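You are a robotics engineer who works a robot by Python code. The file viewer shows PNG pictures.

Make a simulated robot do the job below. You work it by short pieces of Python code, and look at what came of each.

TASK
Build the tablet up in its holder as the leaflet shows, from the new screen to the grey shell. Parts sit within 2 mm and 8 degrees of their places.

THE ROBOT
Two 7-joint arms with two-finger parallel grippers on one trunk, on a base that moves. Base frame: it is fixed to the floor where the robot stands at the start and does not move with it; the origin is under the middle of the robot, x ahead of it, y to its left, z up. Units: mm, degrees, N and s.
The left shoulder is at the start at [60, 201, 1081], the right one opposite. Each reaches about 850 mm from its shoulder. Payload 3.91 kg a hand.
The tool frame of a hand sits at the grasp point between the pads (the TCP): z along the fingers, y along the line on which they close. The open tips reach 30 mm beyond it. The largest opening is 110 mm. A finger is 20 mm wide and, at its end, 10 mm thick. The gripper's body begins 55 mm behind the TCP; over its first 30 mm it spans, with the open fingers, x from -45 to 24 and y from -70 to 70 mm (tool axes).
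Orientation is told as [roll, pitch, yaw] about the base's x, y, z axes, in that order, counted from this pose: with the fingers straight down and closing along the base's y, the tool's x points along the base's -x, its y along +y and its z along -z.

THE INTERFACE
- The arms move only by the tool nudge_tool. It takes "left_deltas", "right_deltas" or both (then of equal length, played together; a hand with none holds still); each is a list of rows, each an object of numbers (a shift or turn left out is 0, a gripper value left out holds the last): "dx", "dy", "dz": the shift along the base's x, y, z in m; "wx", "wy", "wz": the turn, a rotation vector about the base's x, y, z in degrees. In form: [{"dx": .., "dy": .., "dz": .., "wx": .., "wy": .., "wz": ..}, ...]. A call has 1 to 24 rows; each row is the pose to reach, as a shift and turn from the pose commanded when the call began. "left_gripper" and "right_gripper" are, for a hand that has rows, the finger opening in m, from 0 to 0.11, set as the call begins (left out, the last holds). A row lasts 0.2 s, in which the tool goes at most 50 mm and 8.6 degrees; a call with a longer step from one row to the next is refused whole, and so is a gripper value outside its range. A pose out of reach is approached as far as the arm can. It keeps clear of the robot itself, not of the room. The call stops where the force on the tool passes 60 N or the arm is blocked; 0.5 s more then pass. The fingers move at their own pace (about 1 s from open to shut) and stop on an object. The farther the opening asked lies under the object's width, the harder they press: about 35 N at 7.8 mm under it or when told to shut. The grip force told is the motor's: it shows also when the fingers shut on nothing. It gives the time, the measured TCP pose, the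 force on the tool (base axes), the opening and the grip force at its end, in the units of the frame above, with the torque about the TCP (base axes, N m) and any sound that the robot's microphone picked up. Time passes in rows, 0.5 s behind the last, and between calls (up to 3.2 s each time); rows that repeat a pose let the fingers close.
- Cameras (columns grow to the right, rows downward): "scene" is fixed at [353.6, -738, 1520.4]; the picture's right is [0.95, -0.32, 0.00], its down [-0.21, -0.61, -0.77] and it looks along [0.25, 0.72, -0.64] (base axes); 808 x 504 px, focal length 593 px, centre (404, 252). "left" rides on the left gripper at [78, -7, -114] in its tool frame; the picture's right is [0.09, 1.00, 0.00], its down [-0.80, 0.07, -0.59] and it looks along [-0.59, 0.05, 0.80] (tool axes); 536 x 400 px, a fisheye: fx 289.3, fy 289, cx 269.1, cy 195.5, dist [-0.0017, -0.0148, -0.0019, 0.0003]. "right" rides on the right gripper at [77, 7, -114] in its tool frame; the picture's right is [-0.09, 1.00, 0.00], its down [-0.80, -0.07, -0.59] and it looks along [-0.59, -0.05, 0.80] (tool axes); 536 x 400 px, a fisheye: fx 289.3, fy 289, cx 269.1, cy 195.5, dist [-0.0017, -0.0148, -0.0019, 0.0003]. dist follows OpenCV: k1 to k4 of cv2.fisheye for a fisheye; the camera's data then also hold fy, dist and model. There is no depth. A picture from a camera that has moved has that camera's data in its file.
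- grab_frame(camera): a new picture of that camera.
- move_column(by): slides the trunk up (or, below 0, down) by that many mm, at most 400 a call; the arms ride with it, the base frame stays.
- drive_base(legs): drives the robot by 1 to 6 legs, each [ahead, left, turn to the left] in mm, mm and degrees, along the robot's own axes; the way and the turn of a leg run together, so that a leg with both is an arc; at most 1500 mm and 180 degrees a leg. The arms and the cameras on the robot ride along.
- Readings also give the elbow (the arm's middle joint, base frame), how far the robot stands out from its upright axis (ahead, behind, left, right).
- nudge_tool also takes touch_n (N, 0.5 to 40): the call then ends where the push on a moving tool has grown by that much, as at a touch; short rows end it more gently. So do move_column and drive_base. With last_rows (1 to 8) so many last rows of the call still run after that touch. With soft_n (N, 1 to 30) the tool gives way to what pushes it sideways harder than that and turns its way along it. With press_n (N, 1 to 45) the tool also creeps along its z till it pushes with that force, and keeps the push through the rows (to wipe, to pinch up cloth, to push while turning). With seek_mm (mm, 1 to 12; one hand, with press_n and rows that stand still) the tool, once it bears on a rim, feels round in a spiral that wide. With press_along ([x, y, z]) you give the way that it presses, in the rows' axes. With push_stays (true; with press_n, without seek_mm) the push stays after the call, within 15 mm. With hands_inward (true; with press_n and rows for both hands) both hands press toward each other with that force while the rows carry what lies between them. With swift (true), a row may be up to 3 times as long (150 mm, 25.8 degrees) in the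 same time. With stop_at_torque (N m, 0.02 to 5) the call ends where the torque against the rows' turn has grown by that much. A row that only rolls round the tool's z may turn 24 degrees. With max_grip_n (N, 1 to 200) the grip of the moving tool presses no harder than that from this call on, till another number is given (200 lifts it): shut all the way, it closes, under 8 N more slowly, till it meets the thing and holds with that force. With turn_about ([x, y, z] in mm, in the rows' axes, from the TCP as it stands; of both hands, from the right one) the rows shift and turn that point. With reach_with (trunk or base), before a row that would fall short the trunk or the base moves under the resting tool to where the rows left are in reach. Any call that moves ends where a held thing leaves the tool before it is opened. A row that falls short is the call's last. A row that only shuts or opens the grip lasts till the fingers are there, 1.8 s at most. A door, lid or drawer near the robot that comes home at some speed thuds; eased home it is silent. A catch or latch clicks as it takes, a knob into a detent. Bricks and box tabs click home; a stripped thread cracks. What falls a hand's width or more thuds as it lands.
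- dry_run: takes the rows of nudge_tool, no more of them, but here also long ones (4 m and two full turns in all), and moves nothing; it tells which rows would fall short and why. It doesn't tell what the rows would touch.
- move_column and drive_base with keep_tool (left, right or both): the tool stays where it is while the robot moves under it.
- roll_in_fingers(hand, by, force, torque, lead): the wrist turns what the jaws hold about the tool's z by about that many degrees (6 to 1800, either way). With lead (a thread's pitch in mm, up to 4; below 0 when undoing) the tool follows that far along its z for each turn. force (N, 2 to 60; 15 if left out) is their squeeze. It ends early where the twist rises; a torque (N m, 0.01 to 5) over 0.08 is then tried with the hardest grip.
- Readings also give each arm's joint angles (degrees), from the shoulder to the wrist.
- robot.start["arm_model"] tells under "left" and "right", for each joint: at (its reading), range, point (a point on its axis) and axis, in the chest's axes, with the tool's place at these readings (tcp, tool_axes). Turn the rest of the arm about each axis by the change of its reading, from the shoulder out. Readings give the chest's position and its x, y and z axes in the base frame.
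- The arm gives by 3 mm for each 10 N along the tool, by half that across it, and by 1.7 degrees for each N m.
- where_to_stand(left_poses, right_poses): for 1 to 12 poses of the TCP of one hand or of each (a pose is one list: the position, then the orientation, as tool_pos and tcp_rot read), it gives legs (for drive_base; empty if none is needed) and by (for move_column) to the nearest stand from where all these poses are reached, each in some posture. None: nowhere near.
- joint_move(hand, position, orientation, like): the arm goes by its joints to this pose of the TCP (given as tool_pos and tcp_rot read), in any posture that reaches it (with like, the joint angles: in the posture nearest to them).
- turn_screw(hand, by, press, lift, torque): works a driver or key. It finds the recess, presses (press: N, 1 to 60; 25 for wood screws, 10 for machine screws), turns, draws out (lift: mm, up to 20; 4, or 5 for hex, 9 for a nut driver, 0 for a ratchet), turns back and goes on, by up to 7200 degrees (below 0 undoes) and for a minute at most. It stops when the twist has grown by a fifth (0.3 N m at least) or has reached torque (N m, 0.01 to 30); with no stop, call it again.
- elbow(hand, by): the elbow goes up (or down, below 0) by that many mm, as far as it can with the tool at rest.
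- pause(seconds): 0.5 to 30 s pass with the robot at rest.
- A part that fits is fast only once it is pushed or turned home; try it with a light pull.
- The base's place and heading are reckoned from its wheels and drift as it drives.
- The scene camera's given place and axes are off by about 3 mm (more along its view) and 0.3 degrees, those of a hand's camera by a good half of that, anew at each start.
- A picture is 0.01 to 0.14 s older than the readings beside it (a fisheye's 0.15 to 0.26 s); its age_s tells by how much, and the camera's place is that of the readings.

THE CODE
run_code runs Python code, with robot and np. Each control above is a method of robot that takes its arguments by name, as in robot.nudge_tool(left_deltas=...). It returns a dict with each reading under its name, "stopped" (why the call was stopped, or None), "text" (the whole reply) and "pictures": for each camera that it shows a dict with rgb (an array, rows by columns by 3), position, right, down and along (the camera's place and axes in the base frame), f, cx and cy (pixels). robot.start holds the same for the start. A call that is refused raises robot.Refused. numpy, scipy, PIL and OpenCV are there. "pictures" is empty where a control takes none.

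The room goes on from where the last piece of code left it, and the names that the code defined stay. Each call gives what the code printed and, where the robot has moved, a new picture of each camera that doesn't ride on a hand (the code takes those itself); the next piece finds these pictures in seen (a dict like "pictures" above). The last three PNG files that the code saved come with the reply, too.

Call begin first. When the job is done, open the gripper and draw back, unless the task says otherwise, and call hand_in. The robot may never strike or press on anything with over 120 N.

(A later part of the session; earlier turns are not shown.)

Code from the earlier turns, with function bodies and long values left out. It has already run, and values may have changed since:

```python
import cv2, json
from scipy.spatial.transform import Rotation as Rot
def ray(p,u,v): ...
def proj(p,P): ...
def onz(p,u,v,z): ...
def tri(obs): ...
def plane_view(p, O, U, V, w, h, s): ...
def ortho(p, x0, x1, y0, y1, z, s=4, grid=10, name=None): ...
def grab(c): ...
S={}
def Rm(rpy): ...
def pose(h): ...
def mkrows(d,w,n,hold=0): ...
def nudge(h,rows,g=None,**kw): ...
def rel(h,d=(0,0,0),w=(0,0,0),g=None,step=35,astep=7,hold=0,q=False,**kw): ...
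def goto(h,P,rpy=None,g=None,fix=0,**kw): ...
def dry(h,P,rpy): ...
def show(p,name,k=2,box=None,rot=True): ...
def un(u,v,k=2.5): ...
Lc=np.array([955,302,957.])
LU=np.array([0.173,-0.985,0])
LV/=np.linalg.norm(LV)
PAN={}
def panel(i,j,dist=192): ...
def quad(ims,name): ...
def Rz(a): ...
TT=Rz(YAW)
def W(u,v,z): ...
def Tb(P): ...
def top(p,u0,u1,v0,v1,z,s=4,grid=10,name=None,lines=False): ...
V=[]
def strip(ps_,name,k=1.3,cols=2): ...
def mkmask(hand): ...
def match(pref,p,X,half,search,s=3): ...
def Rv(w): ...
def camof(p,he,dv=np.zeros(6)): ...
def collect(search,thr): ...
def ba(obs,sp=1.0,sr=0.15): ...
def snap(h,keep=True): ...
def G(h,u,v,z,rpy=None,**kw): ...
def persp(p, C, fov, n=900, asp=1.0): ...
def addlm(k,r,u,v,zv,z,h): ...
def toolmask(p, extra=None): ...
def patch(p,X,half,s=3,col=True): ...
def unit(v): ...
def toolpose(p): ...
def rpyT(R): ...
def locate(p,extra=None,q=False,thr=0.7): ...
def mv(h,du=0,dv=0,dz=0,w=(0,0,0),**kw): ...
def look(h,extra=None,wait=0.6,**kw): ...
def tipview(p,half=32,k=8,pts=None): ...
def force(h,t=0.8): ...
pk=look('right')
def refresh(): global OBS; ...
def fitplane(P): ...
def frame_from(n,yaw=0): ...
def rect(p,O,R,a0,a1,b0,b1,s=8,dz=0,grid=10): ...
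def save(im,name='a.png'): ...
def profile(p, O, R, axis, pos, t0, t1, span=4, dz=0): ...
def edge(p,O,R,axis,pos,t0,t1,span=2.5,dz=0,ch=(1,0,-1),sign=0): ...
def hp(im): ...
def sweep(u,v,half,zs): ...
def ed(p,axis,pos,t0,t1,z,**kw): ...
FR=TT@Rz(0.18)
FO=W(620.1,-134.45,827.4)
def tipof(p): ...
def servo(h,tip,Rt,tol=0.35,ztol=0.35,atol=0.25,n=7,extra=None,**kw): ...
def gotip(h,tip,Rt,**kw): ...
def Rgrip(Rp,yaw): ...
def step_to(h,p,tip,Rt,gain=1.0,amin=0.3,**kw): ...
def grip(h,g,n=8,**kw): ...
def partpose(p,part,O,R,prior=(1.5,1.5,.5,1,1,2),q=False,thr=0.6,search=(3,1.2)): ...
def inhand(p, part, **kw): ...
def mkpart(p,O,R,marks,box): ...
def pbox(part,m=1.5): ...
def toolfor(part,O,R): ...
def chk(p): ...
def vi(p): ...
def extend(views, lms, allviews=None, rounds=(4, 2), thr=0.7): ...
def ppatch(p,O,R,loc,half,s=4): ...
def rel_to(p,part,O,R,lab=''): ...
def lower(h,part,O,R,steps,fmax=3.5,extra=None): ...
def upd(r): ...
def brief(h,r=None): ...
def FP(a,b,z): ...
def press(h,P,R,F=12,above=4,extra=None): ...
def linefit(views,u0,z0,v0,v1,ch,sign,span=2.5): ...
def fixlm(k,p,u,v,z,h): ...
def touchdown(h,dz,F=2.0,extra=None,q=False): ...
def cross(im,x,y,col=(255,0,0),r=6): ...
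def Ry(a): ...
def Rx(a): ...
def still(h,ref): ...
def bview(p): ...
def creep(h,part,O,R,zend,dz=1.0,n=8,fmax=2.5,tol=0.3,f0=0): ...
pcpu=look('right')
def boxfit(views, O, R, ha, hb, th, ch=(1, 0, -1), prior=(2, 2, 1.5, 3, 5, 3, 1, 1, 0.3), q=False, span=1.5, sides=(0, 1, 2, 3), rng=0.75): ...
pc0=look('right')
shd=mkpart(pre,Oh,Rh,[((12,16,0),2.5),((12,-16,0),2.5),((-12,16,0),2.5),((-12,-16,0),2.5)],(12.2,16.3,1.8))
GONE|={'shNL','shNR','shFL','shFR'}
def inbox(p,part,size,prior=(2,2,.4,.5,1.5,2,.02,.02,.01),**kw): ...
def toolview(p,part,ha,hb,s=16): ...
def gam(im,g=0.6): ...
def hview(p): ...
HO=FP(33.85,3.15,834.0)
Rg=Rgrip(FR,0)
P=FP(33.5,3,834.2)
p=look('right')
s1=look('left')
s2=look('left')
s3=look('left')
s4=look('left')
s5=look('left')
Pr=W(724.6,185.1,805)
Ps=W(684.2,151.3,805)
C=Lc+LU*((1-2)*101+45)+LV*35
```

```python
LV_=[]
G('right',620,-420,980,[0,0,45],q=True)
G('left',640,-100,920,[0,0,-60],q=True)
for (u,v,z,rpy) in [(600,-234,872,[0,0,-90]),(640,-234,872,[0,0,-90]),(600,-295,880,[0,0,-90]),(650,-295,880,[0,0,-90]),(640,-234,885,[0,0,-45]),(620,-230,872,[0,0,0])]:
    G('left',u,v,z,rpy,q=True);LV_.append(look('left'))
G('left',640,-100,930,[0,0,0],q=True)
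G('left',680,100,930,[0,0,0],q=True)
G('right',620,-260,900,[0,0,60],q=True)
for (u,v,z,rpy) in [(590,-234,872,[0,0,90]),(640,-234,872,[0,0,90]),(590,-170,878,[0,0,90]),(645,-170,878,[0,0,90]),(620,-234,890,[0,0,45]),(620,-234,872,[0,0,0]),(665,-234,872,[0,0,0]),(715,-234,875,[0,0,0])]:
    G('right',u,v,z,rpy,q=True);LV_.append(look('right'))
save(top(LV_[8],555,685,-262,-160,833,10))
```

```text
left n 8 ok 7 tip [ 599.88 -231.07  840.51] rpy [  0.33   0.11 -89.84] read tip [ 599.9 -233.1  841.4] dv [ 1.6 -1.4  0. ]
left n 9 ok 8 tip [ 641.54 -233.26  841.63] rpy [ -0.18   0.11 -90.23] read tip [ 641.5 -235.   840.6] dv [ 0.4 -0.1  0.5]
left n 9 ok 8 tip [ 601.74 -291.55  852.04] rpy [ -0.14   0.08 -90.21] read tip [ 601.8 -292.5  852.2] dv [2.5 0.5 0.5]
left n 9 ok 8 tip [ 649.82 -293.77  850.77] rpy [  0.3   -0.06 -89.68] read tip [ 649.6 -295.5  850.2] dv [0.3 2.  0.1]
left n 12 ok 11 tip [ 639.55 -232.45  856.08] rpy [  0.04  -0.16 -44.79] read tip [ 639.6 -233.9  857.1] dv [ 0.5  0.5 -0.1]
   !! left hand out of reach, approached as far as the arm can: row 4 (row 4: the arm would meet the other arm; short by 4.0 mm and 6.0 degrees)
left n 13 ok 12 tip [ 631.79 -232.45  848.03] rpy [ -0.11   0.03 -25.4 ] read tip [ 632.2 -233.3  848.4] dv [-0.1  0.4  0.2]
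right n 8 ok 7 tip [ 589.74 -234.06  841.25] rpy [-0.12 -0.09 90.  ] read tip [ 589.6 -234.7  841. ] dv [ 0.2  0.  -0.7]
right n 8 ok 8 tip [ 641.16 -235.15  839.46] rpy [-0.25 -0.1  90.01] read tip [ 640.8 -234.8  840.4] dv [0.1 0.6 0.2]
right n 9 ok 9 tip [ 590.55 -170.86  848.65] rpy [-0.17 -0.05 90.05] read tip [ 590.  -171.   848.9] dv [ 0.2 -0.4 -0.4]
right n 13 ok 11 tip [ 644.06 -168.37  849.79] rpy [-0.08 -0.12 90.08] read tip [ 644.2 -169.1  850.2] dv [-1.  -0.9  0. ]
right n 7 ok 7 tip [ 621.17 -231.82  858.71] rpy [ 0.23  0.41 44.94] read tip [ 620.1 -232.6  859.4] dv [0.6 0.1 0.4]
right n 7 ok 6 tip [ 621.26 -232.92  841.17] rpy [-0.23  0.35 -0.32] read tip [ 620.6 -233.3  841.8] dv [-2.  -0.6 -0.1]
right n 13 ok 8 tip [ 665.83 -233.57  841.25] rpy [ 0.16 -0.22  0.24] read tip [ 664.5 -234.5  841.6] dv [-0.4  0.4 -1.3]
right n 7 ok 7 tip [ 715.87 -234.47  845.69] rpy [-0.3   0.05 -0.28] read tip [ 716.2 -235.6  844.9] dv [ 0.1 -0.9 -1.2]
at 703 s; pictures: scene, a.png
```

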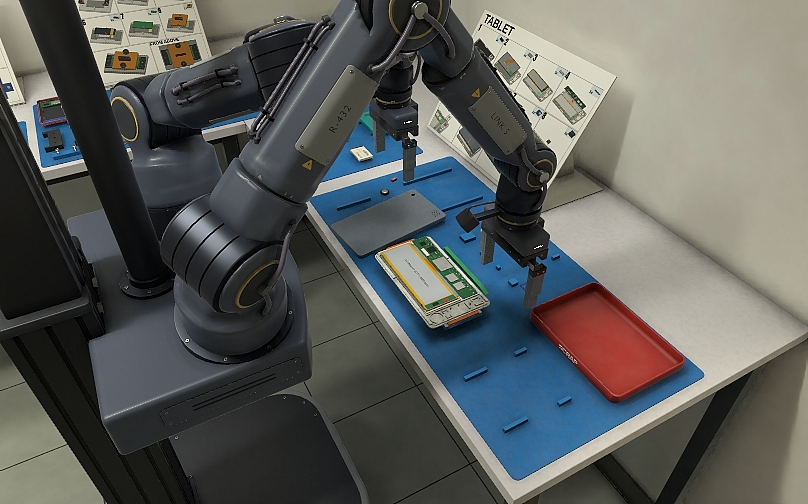

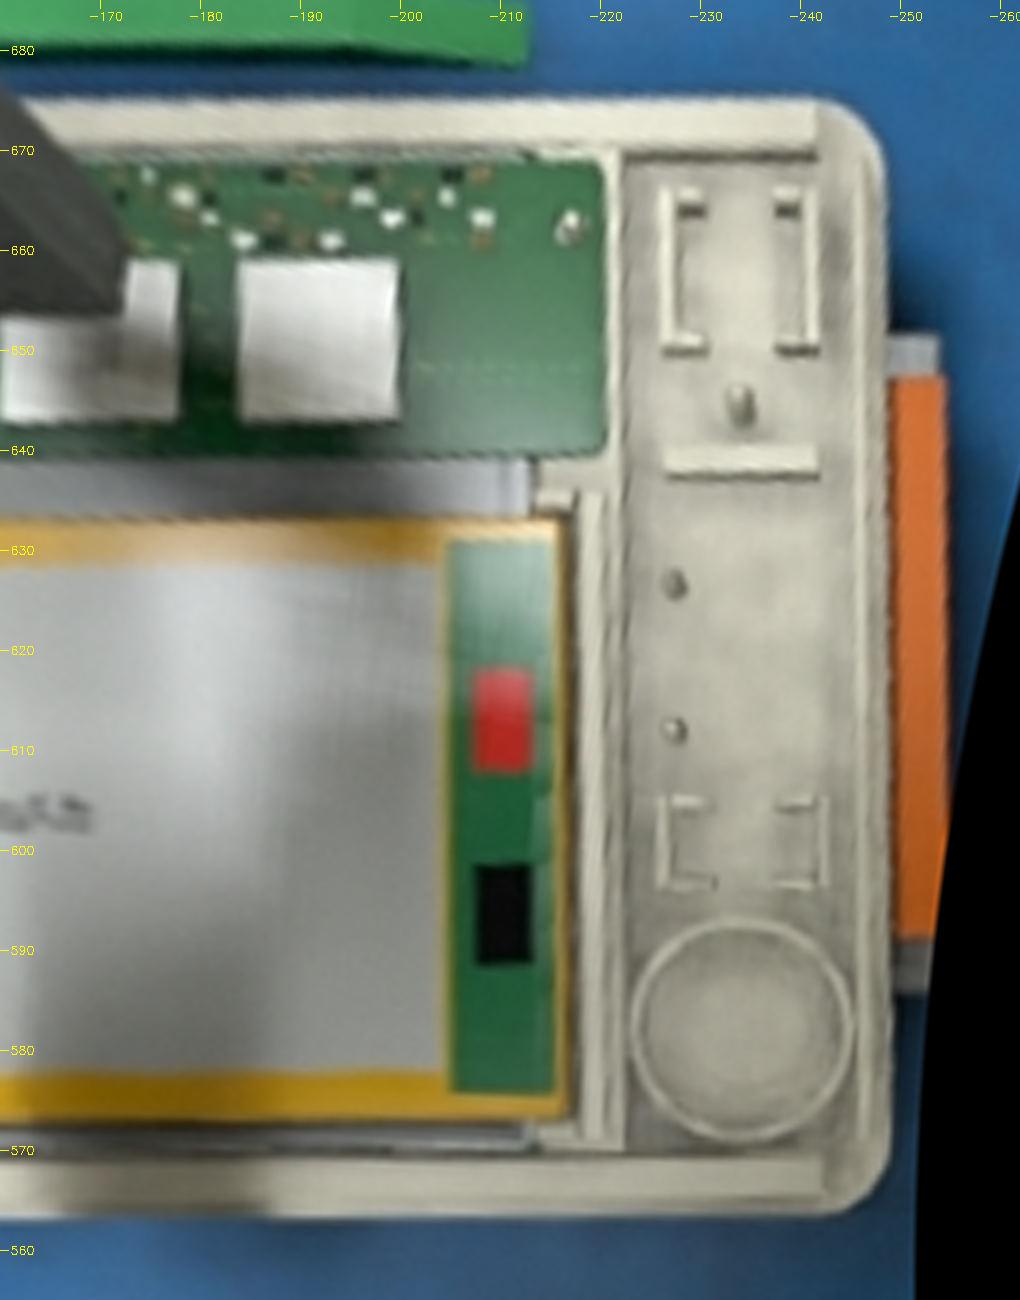

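```python
def hpf(im,s=3): return cv2.GaussianBlur(im,(0,0),0.7)-cv2.GaussianBlur(im,(0,0),2.2*s)
def match(pref,p,X,half,search,s=3):
    m_=3;k=m_*s
    t,mt=patch(pref,X,half+m_,s); im,m=patch(p,X,half+search+m_,s)
    t=hpf(t)[k:-k,k:-k];im=hpf(im)[k:-k,k:-k];m=m[k:-k,k:-k]
    if m.mean()<0.3: return None
    r=cv2.matchTemplate(im,t,cv2.TM_CCOEFF_NORMED)
    j,i=np.unravel_index(r.argmax(),r.shape)
    if i in(0,r.shape[1]-1) or j in(0,r.shape[0]-1): return None
    if m[j:j+t.shape[0],i:i+t.shape[1]].min()==0: return None
    dx=(r[j,i-1]-r[j,i+1])/(2*(r[j,i-1]-2*r[j,i]+r[j,i+1])); dy=(r[j-1,i]-r[j+1,i])/(2*(r[j-1,i]-2*r[j,i]+r[j+1,i]))
    c=(r.shape[0]-1)/2
    Y=X+(i+dx-c)/s*(TT@[0,-1,0])+(j+dy-c)/s*(TT@[-1,0,0])
    return proj(p,Y),r[j,i]
GONE|={'ring','campk','vib','wall','p1','p2','frNR','frFR','clR1','clR2','f_red','f_blk','f_b2','f_wb','f_t2','spR'}
V.extend(LV_);q=LV_[8]
extend(LV_+[pc0,pcpu],{'g_red':(q,613,-210.3,833,835,5.5),'g_redF':(q,618,-209,833,835,3.5),'g_blk':(q,593.6,-210.3,833,835,5.5),'g_b1':(q,629,-204.5,833,835,3),'g_b2':(q,577,-204.5,833,835,3),'g_wb':(q,651,-192,833,834,9),'g_wa':(q,645,-177,833,834,4),'g_smd':(q,664,-203,833,833,5),'g_smd2':(q,664,-186,833,833,4),
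'g_cl1':(q,648,-252,833,826,3),'g_cl2':(q,591,-252,833,826,3),'g_wall':(q,639,-234,833,830,8),'g_ring':(q,582,-234.3,833,830,12),'g_vib':(q,600.5,-234.3,833,830,8),'g_cam':(q,658,-234,833,830,9),'g_txt':(q,603.5,-160,833,835,5),'g_NR':(q,567,-245,833,828,5),'g_FR':(q,672,-245,833,828,5)},thr=0.68)
for q in LV_+[pc0,pcpu]: print(q['hand'],q['dv'].round(2))
```

```text
231 obs median 0.16 bad 12
  g_red [ 612.73 -210.69  834.45] 12
  g_redF [ 617.71 -209.4   834.3 ] 13
  g_blk [ 593.44 -210.69  834.53] 11
  g_b1 [ 628.55 -205.09  834.37] 13
  g_b2 [ 577.01 -204.91  834.4 ] 10
  g_wb [ 650.75 -192.32  833.28] 10
  g_wa [ 644.77 -177.14  833.45] 9
  g_smd [ 664.38 -202.87  832.13] 10
  g_smd2 [ 664.42 -185.76  832.09] 7
  g_cl1 [ 650.61 -252.52  826.19] 7
  g_cl2 [ 591.19 -253.02  827.72] 3
  g_wall [ 640.53 -233.58  828.65] 5
  g_ring [ 581.96 -234.26  830.84] 9
  g_vib [ 600.88 -234.07  828.96] 3
  g_cam [ 659.21 -233.97  830.28] 8
  g_txt [ 603.24 -160.85  834.56] 8
  g_NR [ 566.43 -245.05  827.2 ] 9
  g_FR [ 674.88 -245.05  827.94] 11
left [ 1.46 -1.34  0.18 -0.05 -0.12  0.1 ]
left [ 0.45  0.04  0.67  0.   -0.01  0.03]
left [ 2.37  0.45  0.38  0.02 -0.1   0.1 ]
left [0.52 1.9  0.   0.06 0.02 0.1 ]
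left [ 0.27  0.88  0.14 -0.08 -0.09  0.15]
left [-0.37  0.56  0.07 -0.06 -0.01  0.05]
right [ 0.16  0.12 -1.04  0.   -0.09  0.02]
right [ 0.42  0.48  0.37  0.03  0.01 -0.05]
right [ 0.07 -0.79 -0.31  0.05 -0.1   0.03]
right [-1.23 -0.9  -0.43 -0.03 -0.08  0.04]
right [ 0.56 -0.12  0.06 -0.01 -0.05  0.  ]
right [-2.11 -0.69 -0.32 -0.01  0.09  0.01]
right [-0.62  0.47 -1.07 -0.09  0.   -0.06]
right [ 0.13 -0.78 -1.43 -0.   -0.05  0.05]
right [-1.03 -1.32 -1.15 -0.12  0.05  0.08]
right [ 0.45  0.23  0.79 -0.04 -0.01  0.02]
at 703 s; pictures: none, as the robot has not moved
```

```python
def avg(views,O,R,a0,a1,b0,b1,s,dz,hp_=True,grid=5):
    acc=0;ws=0
    for q in views:
        a,b=np.meshgrid(b1-(np.arange(int((b1-b0)*s))+.5)/s,a1-(np.arange(int((a1-a0)*s))+.5)/s)
        uv=proj(q,O+np.stack([b,a,a*0+dz],-1)@R.T).astype(np.float32)
        im=cv2.remap(q['rgb'],uv[...,0],uv[...,1],cv2.INTER_CUBIC,borderMode=cv2.BORDER_REPLICATE).astype(np.float32)
        m=cv2.remap(q['mask'],uv[...,0],uv[...,1],cv2.INTER_NEAREST).astype(np.float32)[...,None]
        if hp_: im=(im/(cv2.GaussianBlur(im,(0,0),3*s)+8)-1)*420+140
        acc=acc+im*m;ws=ws+m
    im=np.clip(acc/np.maximum(ws,1e-3),0,255).astype(np.uint8).copy()
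    for x in np.arange(np.ceil(a0/grid)*grid,a1,grid):
        r=int(round((a1-x)*s-.5)); cv2.line(im,(0,r),(8,r),(255,255,0),1); cv2.putText(im,'%d'%x,(10,r+4),0,0.4,(255,255,0),1)
    for y in np.arange(np.ceil(b0/grid)*grid,b1,grid):
        c_=int(round((b1-y)*s-.5)); cv2.line(im,(c_,0),(c_,8),(255,255,0),1); cv2.putText(im,'%d'%y,(c_-12,20),0,0.4,(255,255,0),1)
    return im
save(np.hstack([avg(LV_,FO,FR,-54,0,-115,-85,16,z-827.4) for z in(828,829.5,830.5)]),'a.png')
save(np.hstack([avg(LV_,FO,FR,0,54,-115,-85,16,z-827.4) for z in(828,829.5,830.5)]),'b.png')
```

```text
at 703 s; pictures: a.png, b.png
```

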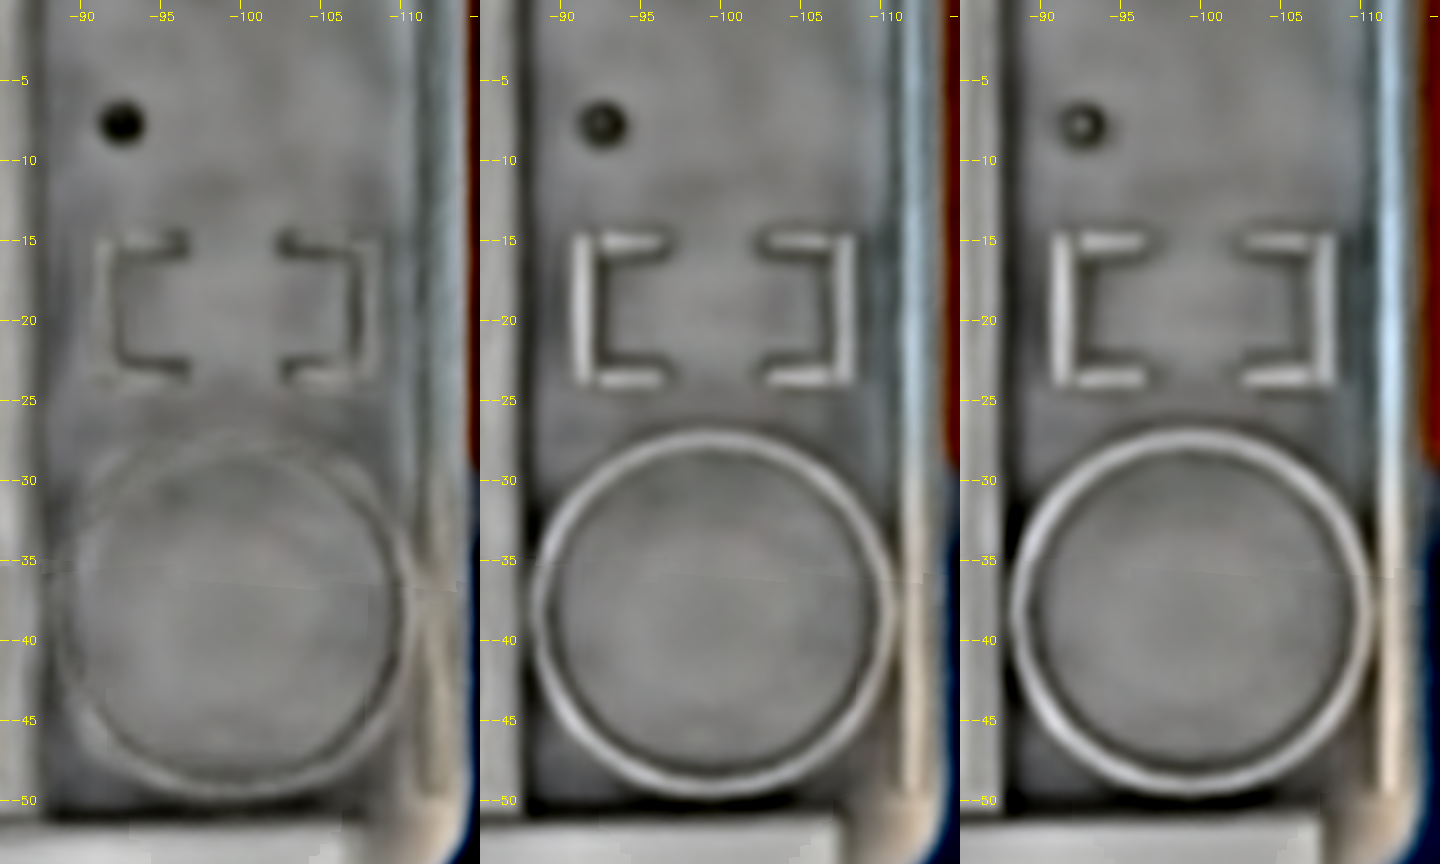

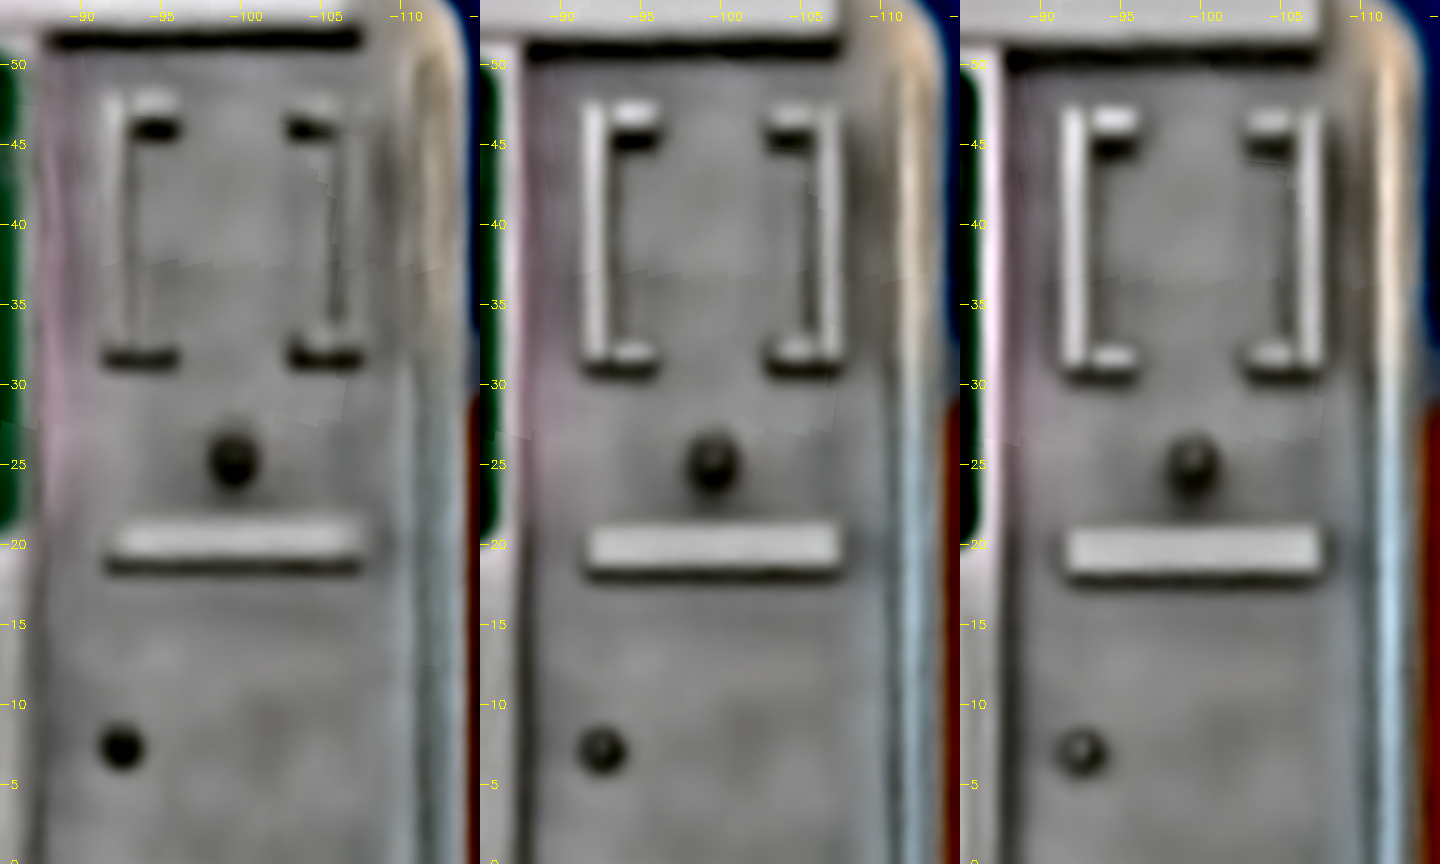

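```python
G('left',560,400,1020,[0,0,0],q=True)
G('right',715,-100,930,[0,0,0],q=True)
G('right',700,150,900,[0,0,45],q=True);r1=look('right')
G('right',700,160,868,[0,0,80],q=True);r2=look('right')
G('right',720,180,875,[0,0,40],q=True)
G('right',724,185,866,[0,0,8],g=50,q=True);r3=look('right');print(r3['names'])
RV=[s1,s2,s4,r1,r2,r3];V.extend(RV)
save(top(r3,620,800,90,220,809.8,7))
```

```text
right n 6 ok 6 tip [704.11 151.41 870.21] rpy [-0.31 -0.03 45.14] read tip [704.8 151.  870.1] dv [-0.8 -1.7  0.3]
right n 5 ok 5 tip [697.99 160.57 837.51] rpy [ 0.36 -0.02 80.07] read tip [697.  161.1 836.8] dv [-0.5 -0.8  0.3]
right n 3 ok 3 tip [723.81 184.92 834.29] rpy [-0.07  0.09  8.14] read tip [723.4 185.1 834.5] dv [-0.5 -1.4 -0.3]
['hole', 'red', 'spk']
at 717 s; pictures: scene, a.png
```

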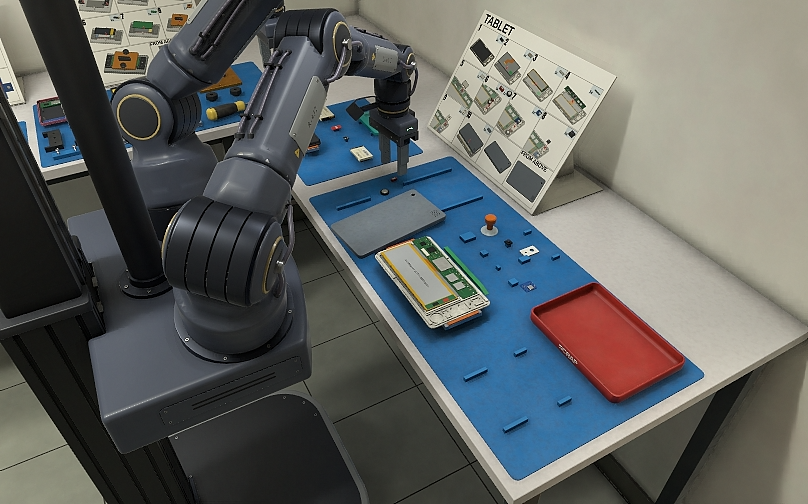

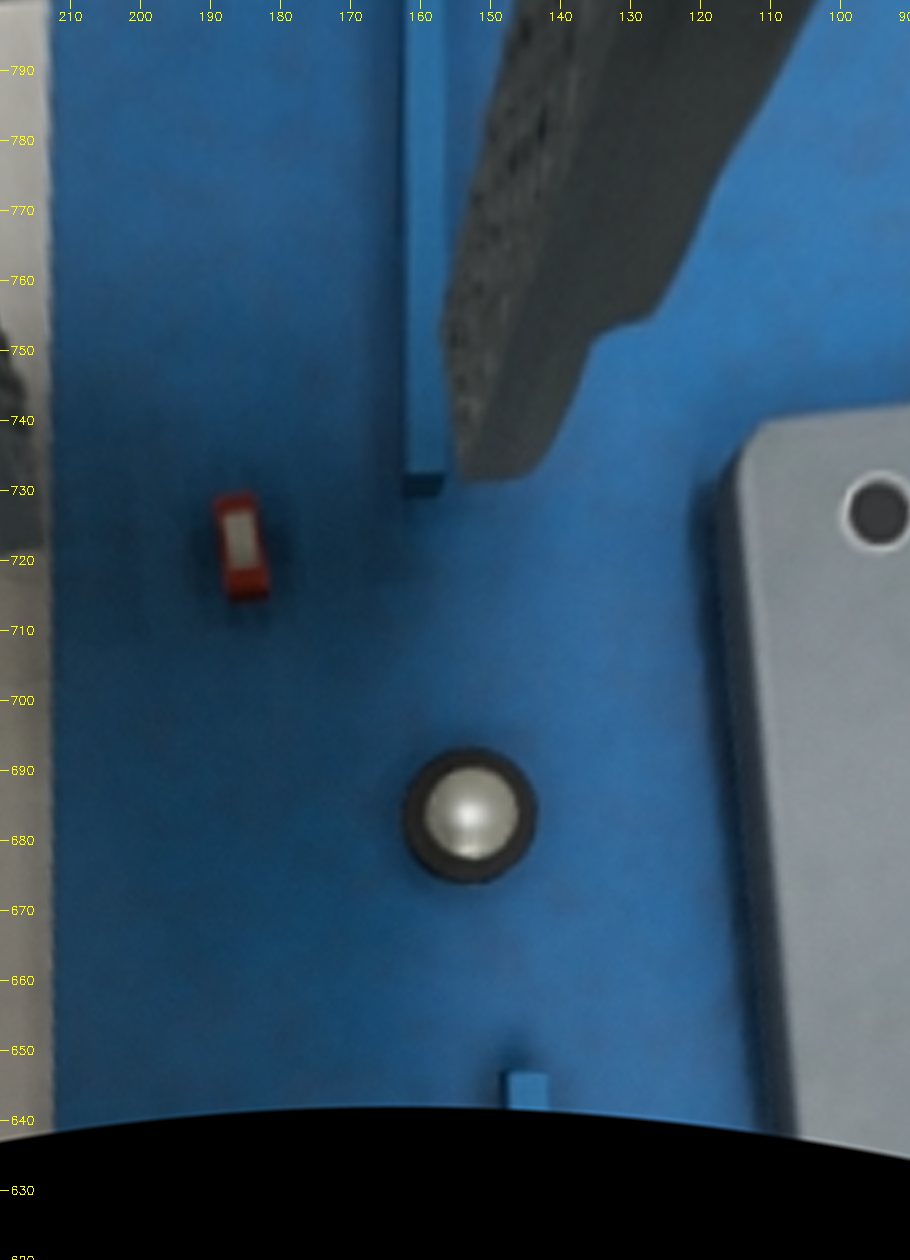

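```python
extend(RV,{'shc':(r3,737,112,809.8,817,5),'rib2e':(s1,734,159.5,809.8,809.8,4),'red2':(r3,723,185.7,809.8,806.3,7),'spk2':(r3,683.5,152.7,809.8,805,10)},allviews=[0,1,14,15,16,23,24,vi(pk)],thr=0.65)
GONE|={'red','spk','rib2'}
Oe,Re,*sz=boxfit(RV+[V[0],V[16]],W(724.4,185.1,806.2),TT@Rz(8),7,3,4.4,ch=(1,0,-1),prior=(2,2,1,.05,.05,4,.5,.5,.5),rng=0.6)
Re=TT@Rz(Rot.from_matrix(TT.T@Re).as_euler('xyz',degrees=True)[2])
Rg=Rgrip(Re,0)
gotip('right',np.r_[Oe[:2],814],Rg,g=20,step=8,hold=4)
p=servo('right',np.r_[Oe[:2],809],Rg,tol=0.6,ztol=1.5,atol=0.5,n=4,step=2,touch_n=3)
p=touchdown('right',10,F=1.5);pm=p;print(p['names'])
show(p,'a.png',4,(150,20,400,200))
```

```text
63 obs median 0.21 bad 4
  shc [733.07 115.05 817.05] 11
  rib2e [734.63 159.76 809.21] 8
  red2 [724.54 185.76 806.64] 10
  spk2 [684.27 152.17 806.68] 9
  box [724.14 185.6  806.78] [ 0.   -0.    7.95] size [13.95  6.35  3.85] n 128 mad 0.15
  servo n 5 err [-0.33 -0.23 -4.49] [ 0.15 -0.14 -0.15]
  servo n 4 err [ 0.41 -0.51 -0.57] [ 0.1  -0.21 -0.14]
   F(table) [0.1 0.5 0.1] T [ 0.02  0.01 -0.03] open 19.8 grip 0.1
right F [-0.3 -0.2  0. ] open 19.8 grip 0.0 stop stopped in row 20 (right hand): the force on the tool changed by as much as was asked; the
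   F(table) [0.7 0.6 0.1] T [ 0.01 -0.    0.02] open 19.8 grip 0.1
   F(table) [-0.6 -0.1  2.7] T [ 0.01  0.03 -0.02] open 19.8 grip 0.0
right n 4 ok 4 tip [723.04 185.72 801.88] rpy [-0.01  0.19  8.13] read tip [722.4 185.5 802.8] dv [-1.1 -1.  -1.3]
['hole', 'grille', 'shc', 'spk2']
at 727 s; pictures: scene, a.png
```

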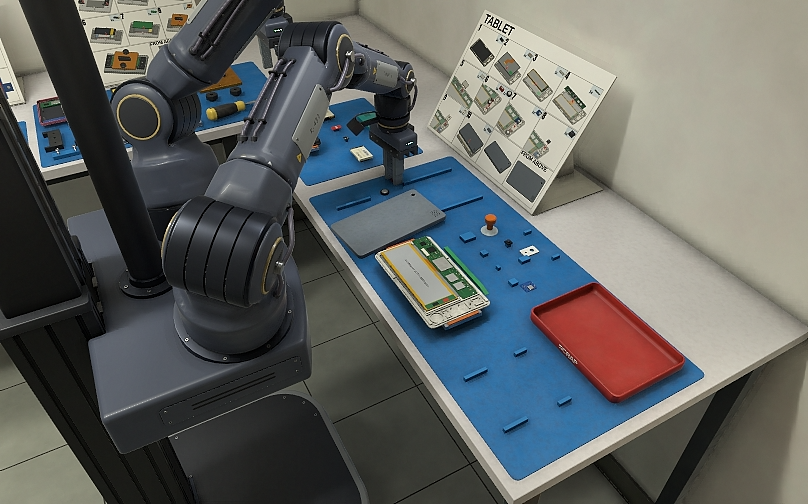

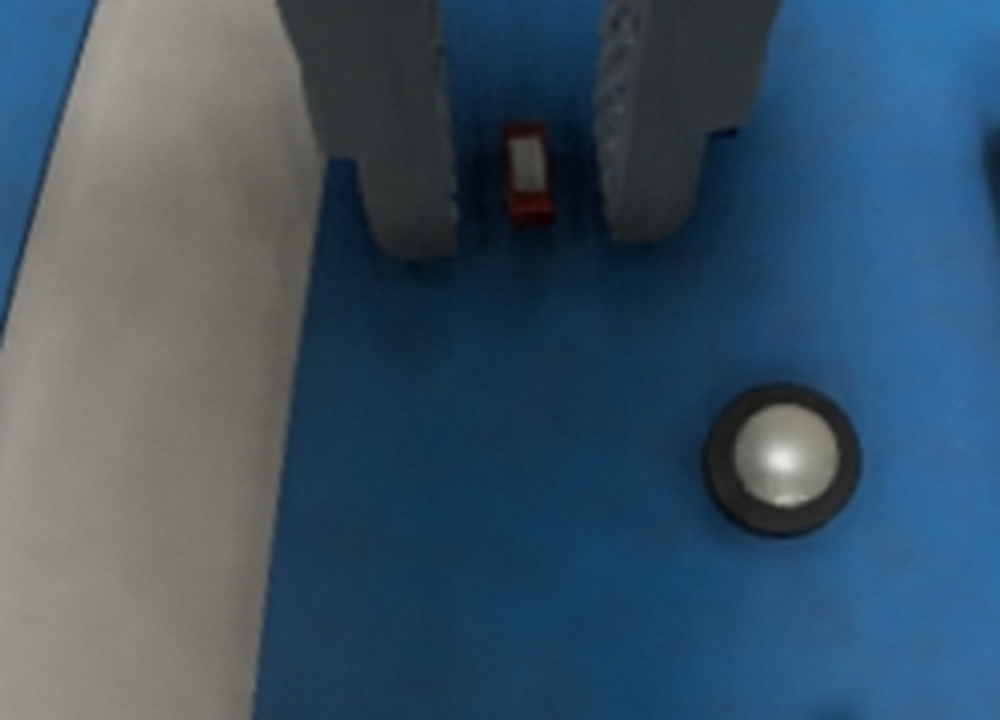

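```python
T_=np.r_[Oe[:2],804.1]
mv('right',0,0,2.8,step=0.7)
p=servo('right',T_,Rg,tol=0.45,ztol=0.22,atol=0.5,n=9,step=1,touch_n=3);pre=p
red=mkpart(pre,Oe,Re,[((3.5,0,0),(4.5,2.2)),((-3.5,0,0),(4.5,2.2))],(7,3,4.9));print(red['o'].round(2))
GONE.add('red2')
grip('right',0,n=12,max_grip_n=7)
p=look('right',pbox(red));inhand(p,red,prior=(1.5,1.5,.01,.01,.01,.01));print(tipof(pre)[2],tipof(p)[2])
mv('right',0,0,10,step=1.5);force('right')
p=look('right',pbox(red));inhand(p,red,prior=(1.5,1.5,.01,.01,.01,.01))
save(np.hstack([toolview(pre,dict(red,o=pre['R'].T@(Oe-pre['t'])),16,14,22),toolview(p,red,16,14,22)]))
```

```text
servo n 4 err [ 0.98  0.15 -0.05] [ 0.13 -0.16 -0.1 ]
  servo n 5 err [0.34 0.03 0.72] [ 0.09 -0.15 -0.19]
  servo n 5 err [-0.53 -0.06 -0.79] [ 0.14 -0.16 -0.14]
  servo n 4 err [-0.15 -0.54  0.26] [ 0.15 -0.17 -0.13]
  servo n 5 err [-0.05  0.25 -0.07] [ 0.04 -0.1  -0.17]
[ 0.02  0.25 27.39]
right F [-0.6 -0.5  0.8] open 5.5 grip 8.8 stop 
right n 4 ok 4 tip [724.63 185.42 804.19] rpy [-0.38 -0.03  8.09] read tip [725.2 186.  805.8] dv [-1.4 -1.2 -0.8]
  part shift [ 0.32 -0.35 -0.    0.    0.    0.  ] scores [0.83, 0.82] res [0.13 0.13]
  in tool [-0.29 -0.1  27.39] part at [724.93 185.38 806.8 ] [-0.36 -0.13  7.92]
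804.1654910074546 804.1868703983506
   F(table) [ 0.6  0.1 -0.7] T [-0.02 -0.04  0.  ] open 5.5 grip 8.9
right n 4 ok 4 tip [723.62 186.08 814.72] rpy [-0.34 -0.1   8.09] read tip [724.6 185.5 815.7] dv [-1.2 -1.1 -0.6]
  part shift [-0.04 -0.07 -0.   -0.    0.   -0.  ] scores [0.7, 0.73] res [0.35 0.33]
  in tool [-0.25 -0.16 27.39] part at [723.89 185.97 817.33] [-0.32 -0.2   7.92]
at 741 s; pictures: scene, a.png
```

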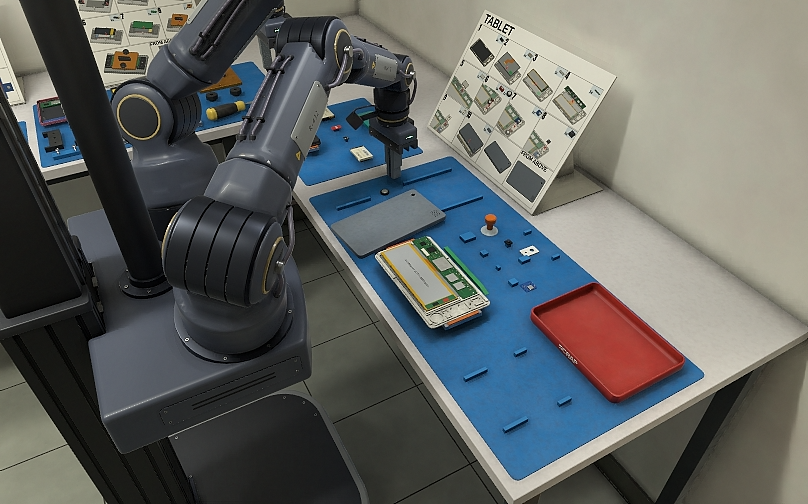

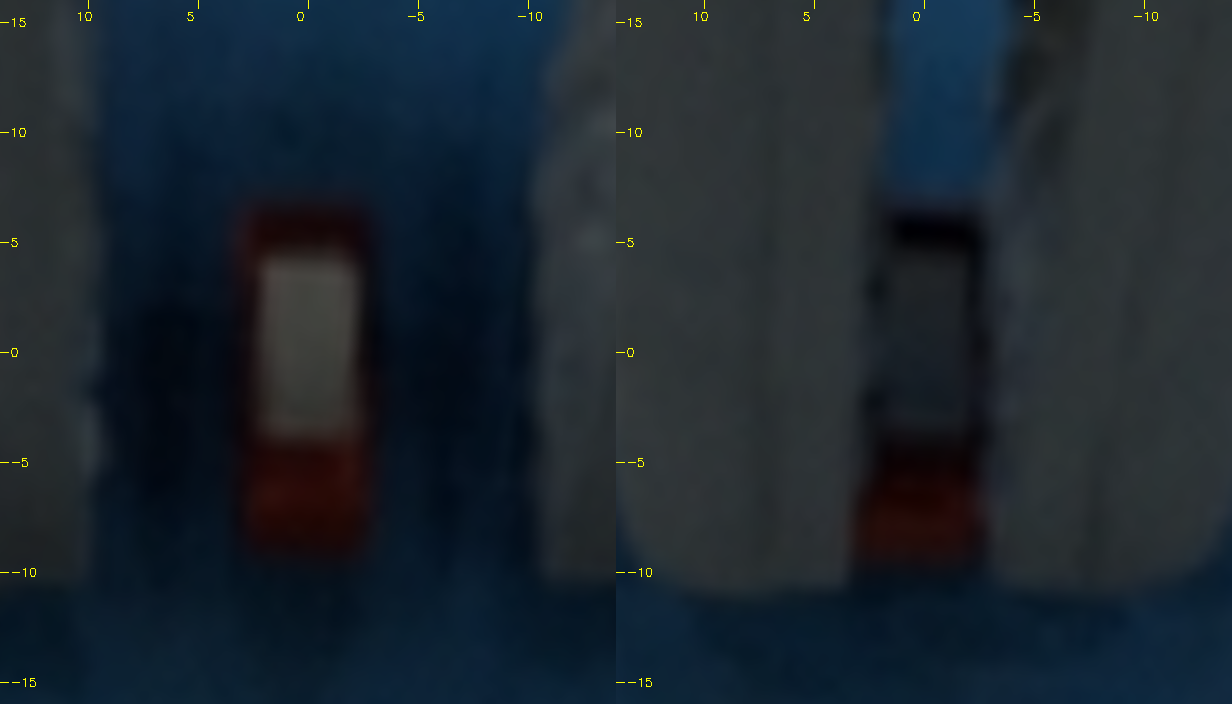

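```python
red['o']=np.array([-0.27,-0.08,27.39])
EO=FP(-19.4,-99.6,832.9);ER=FR@Rz(-90)
mv('right',0,0,65,step=10)
G('right',660,-80,915,[0,0,-10],q=True)
tip,Rt=toolfor(red,EO+[0,0,35],ER);dry('right',tip-30*Rt[:,2],Rt);gotip('right',tip,Rt,step=25)
print(S['right_joint angles'])
tip,Rt=toolfor(red,EO+[0,0,10],ER);gotip('right',tip,Rt,step=8)
p=look('right',pbox(red));print(p['names']);inhand(p,dict(red),prior=(1.5,1.5,.01,.01,.01,.01))
tip,Rt=toolfor(red,EO+[0,0,4],ER)
step_to('right',p,tip+[0,0,1],Rt,step=1.5,touch_n=3)
p=servo('right',tip,Rt,tol=0.3,ztol=0.8,atol=0.5,extra=pbox(red),step=1.5,touch_n=3)
def pv(p,a,b,h=16,z=830,s=20): return gam(rect(p,FO,FR,a-h,a+h,b-h,b+h,s,dz=z-827.4,grid=5),0.75)
save(pv(p,-19.4,-99.6,22))
```

```text
every row is in reach
[-44.4, 42.3, -55.5, 122.7, 26.8, 31.9, 64.1]
right n 16 ok 15 tip [ 599.88 -231.64  839.85] rpy [ -0.04   0.16 -89.67] read tip [ 598.9 -233.7  840.1] dv [-1.2  0.3 -0.9]
['blue', 'b2', 'b3', 'g_red', 'g_redF', 'g_blk', 'g_b1', 'g_b2', 'g_wb', 'g_wa', 'g_smd', 'g_smd2', 'g_cl1', 'g_wall', 'g_txt', 'g_FR']
  part shift [-0.23 -0.17 -0.    0.   -0.    0.  ] scores [0.53, 0.76] res [0.]
  in tool [-0.04 -0.25 27.39] part at [ 599.64 -231.69  842.46] [ -0.02   0.05 -89.84]
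  servo n 17 err [-0.12  0.67 -3.45] [-0.01 -0.07  0.02]
right F [-0.1  0.7 -0.1] open 5.4 grip 8.6 stop stopped in row 3 (right hand): the force on the tool changed by as much as was asked; the 
right n 17 ok 16 tip [ 601.87 -232.89  833.11] rpy [ -0.02   0.12 -89.68] read tip [ 601.6 -234.6  833.2] dv [-2.4 -0.5 -1.4]
at 753 s; pictures: scene, a.png
```

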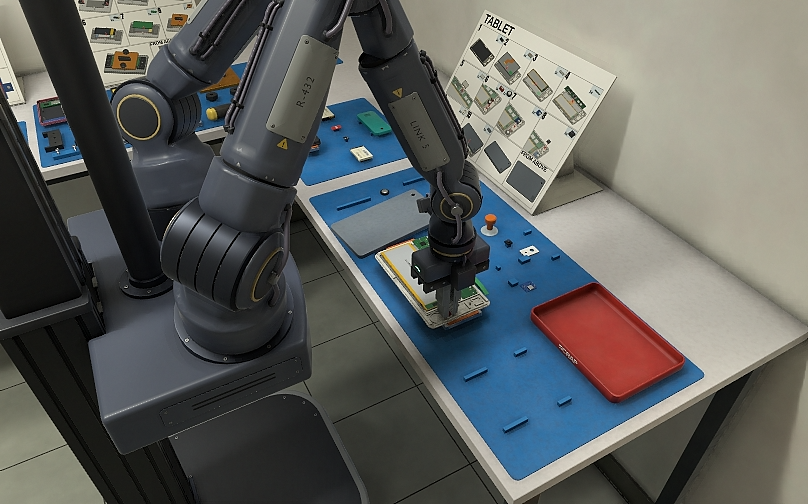

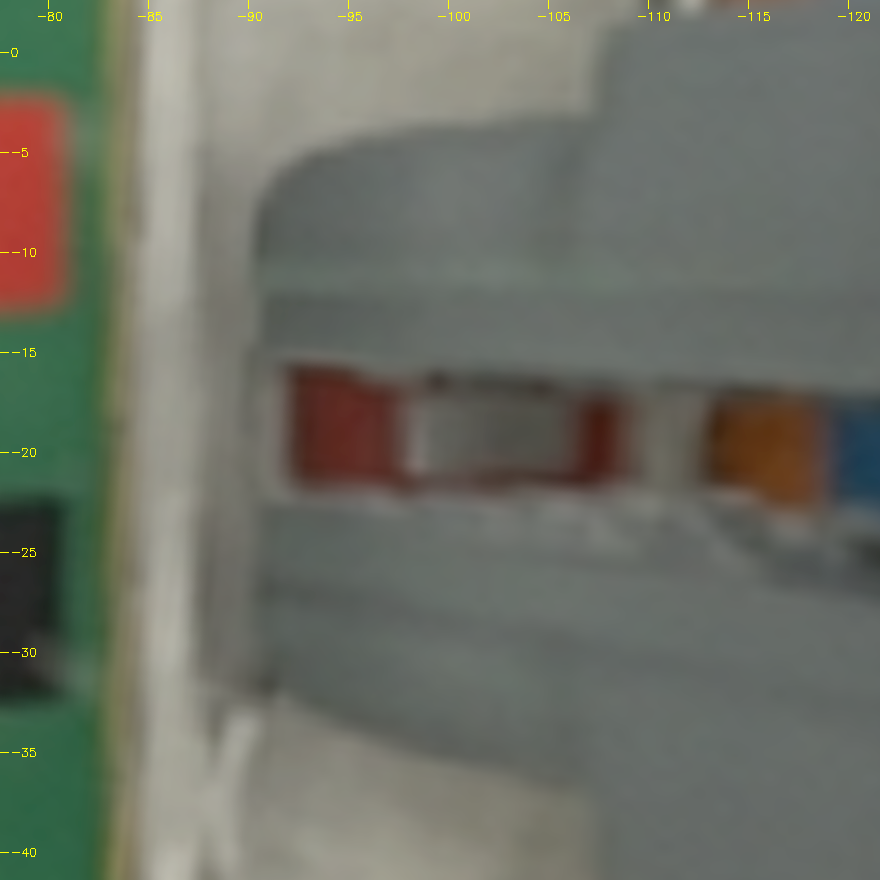

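```python
red['o']=np.array([-0.2,-0.12,27.39])
mv('right',-0.5,-0.7,1.0,step=0.6)
p=creep('right',red,EO,ER,-0.8,dz=1.0,n=14,fmax=2.0,tol=0.35);inhand(p,dict(red),prior=(1.5,1.5,.01,.01,.01,.01))
save(pv(p,-19.4,-99.6,22))
```

```text
F(table) [-0.4 -0.4 -0.6] T [0. 0. 0.] open 5.4 grip 8.3
  off [-0.38 -0.08  3.15] tipz 833.44 n 17
   F(table) [ 0.2  0.2 -0.1] T [ 0.    0.01 -0.02] open 5.4 grip 8.7
  off [0.6  0.18 2.64] tipz 832.93 n 17
   F(table) [1.4 0.7 1.1] T [ 0.02 -0.07  0.02] open 5.5 grip 9.3
  off [-0.    0.11  2.09] tipz 832.38 n 16
   F(table) [1.4 0.5 4.4] T [ 0.03 -0.04 -0.01] open 5.5 grip 8.9
  off [-0.04  0.11  1.91] tipz 832.2 n 16
  part shift [-0.15 -0.12 -0.    0.   -0.    0.  ] scores [0.58, 0.75] res [0.]
  in tool [-0.05 -0.24 27.39] part at [ 600.85 -233.86  834.81] [  0.14   0.07 -89.85]
at 759 s; pictures: scene, a.png
```

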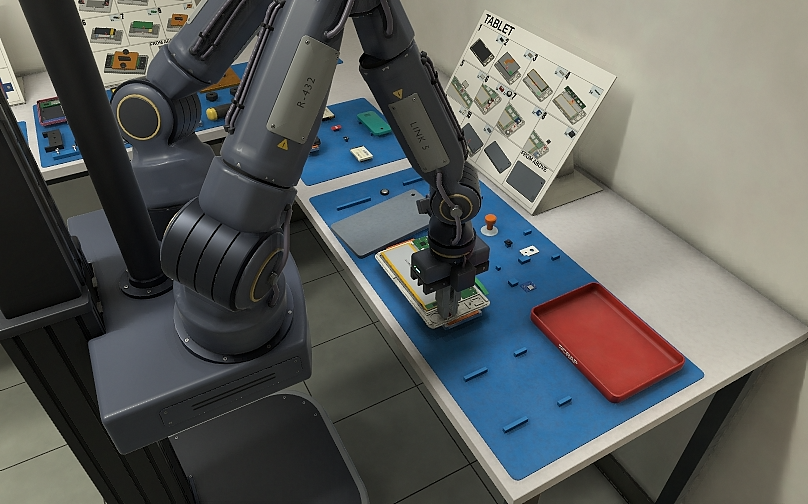

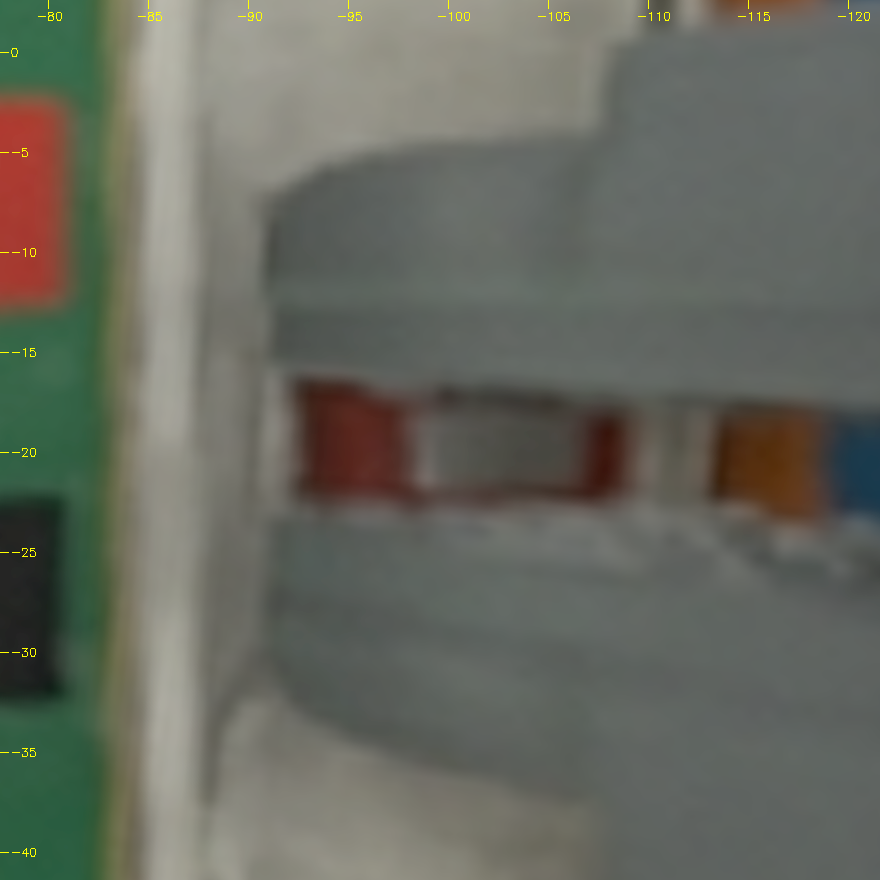

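```python
mv('right',0,-0.5,1.5,step=0.6)
EO=FP(-19.4,-100.0,832.9)
p=creep('right',red,EO,ER,-0.8,dz=0.8,n=14,fmax=3.0,tol=0.35);inhand(p,dict(red),prior=(1.5,1.5,.01,.01,.01,.01))
save(pv(p,-19.4,-99.6,22))
```

```text
F(table) [0.5 1.4 0.3] T [ 0.01 -0.02 -0.03] open 5.4 grip 8.5
  off [-0.51  0.5   2.3 ] tipz 832.59 n 17
right F [ 0.2  1.7 -1.3] open 5.4 grip 8.5 stop stopped in row 2 (right hand): the force on the tool changed by as much as was asked; the 
   F(table) [-0.9  1.7 -0.6] T [ 0.08 -0.   -0.02] open 5.4 grip 8.8
  off [-0.17  0.47  2.45] tipz 832.74 n 16
   F(table) [-0.6  2.5  1.4] T [ 0.1   0.06 -0.05] open 5.4 grip 9.2
  off [-0.03  0.47  2.31] tipz 832.6 n 16
   F(table) [-0.9  4.1  3. ] T [ 0.13 -0.01  0.03] open 5.4 grip 8.5
  off [0.04 0.47 2.08] tipz 832.38 n 16
   F(table) [-1.2  4.6  6.3] T [ 0.23 -0.09  0.02] open 5.4 grip 8.7
  off [0.03 0.46 1.81] tipz 832.1 n 17
  part shift [-0.13 -0.13 -0.   -0.   -0.    0.  ] scores [0.59, 0.76] res [0.]
  in tool [-0.07 -0.25 27.39] part at [ 600.91 -233.92  834.71] [  0.02   0.3  -89.8 ]
at 766 s; pictures: scene, a.png
```

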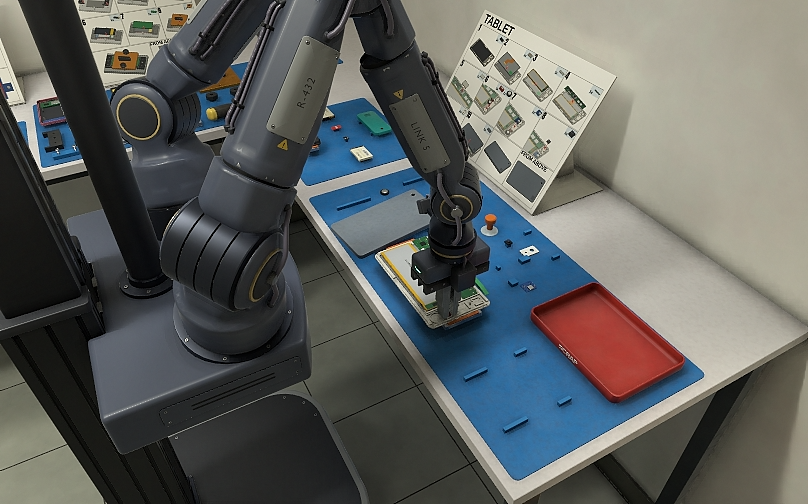

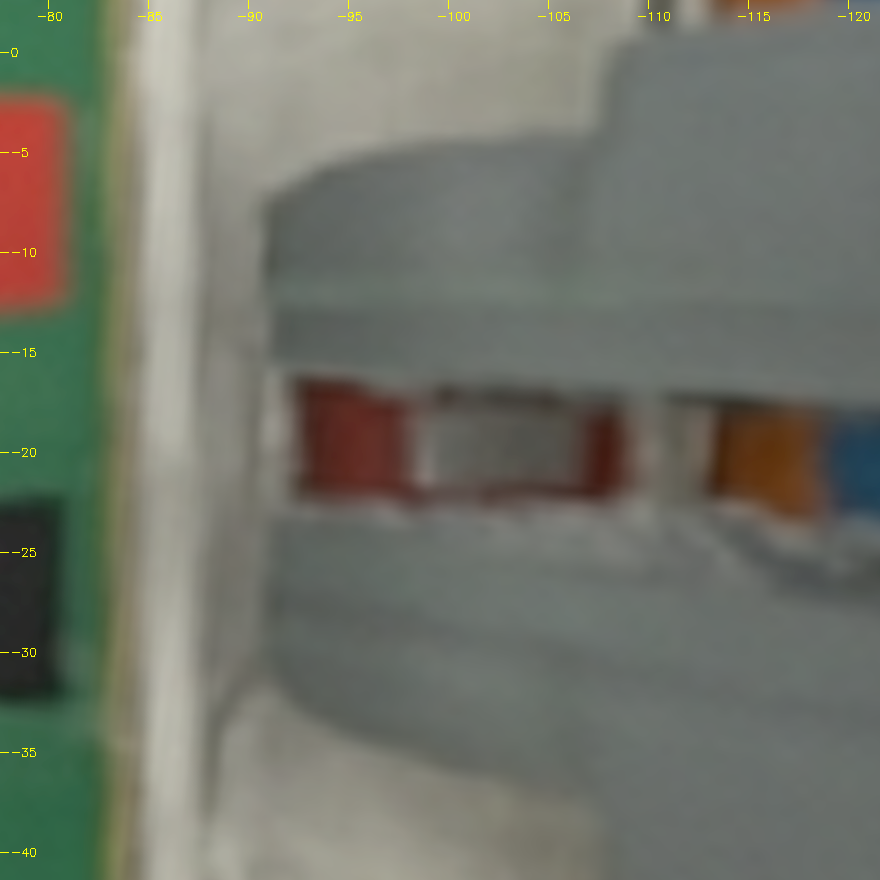

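```python
mv('right',0.1,0.8,1.9,step=0.6)
EO=FP(-19.4,-99.6,832.9)
p=creep('right',red,EO,ER,2.1,dz=0.5,n=8,fmax=2.0,tol=0.35)
grip('right',10,n=6)
p=look('right',q=True);a=pv(p,-19.4,-99.6,16)
mv('right',0,0,14,step=2)
grip('right',50,n=5,max_grip_n=200)
p=look('right');save(np.hstack([a,pv(p,-19.4,-99.6,16)]))
```

```text
F(table) [-0.8  2.4 -0.5] T [0.06 0.02 0.  ] open 5.4 grip 9.1
  off [0.13 0.05 2.15] tipz 832.44 n 17
right F [1.2 0.3 2.1] open 10.5 grip 0.4 stop 
right F [ 0.2 -0.5 -0.1] open 50.2 grip 0.1 stop 
right n 15 ok 14 tip [ 601.28 -235.45  846.14] rpy [  0.17   0.07 -89.73] read tip [ 600.6 -237.2  846.5] dv [-1.4  0.2 -0.8]
at 774 s; pictures: scene, a.png
```

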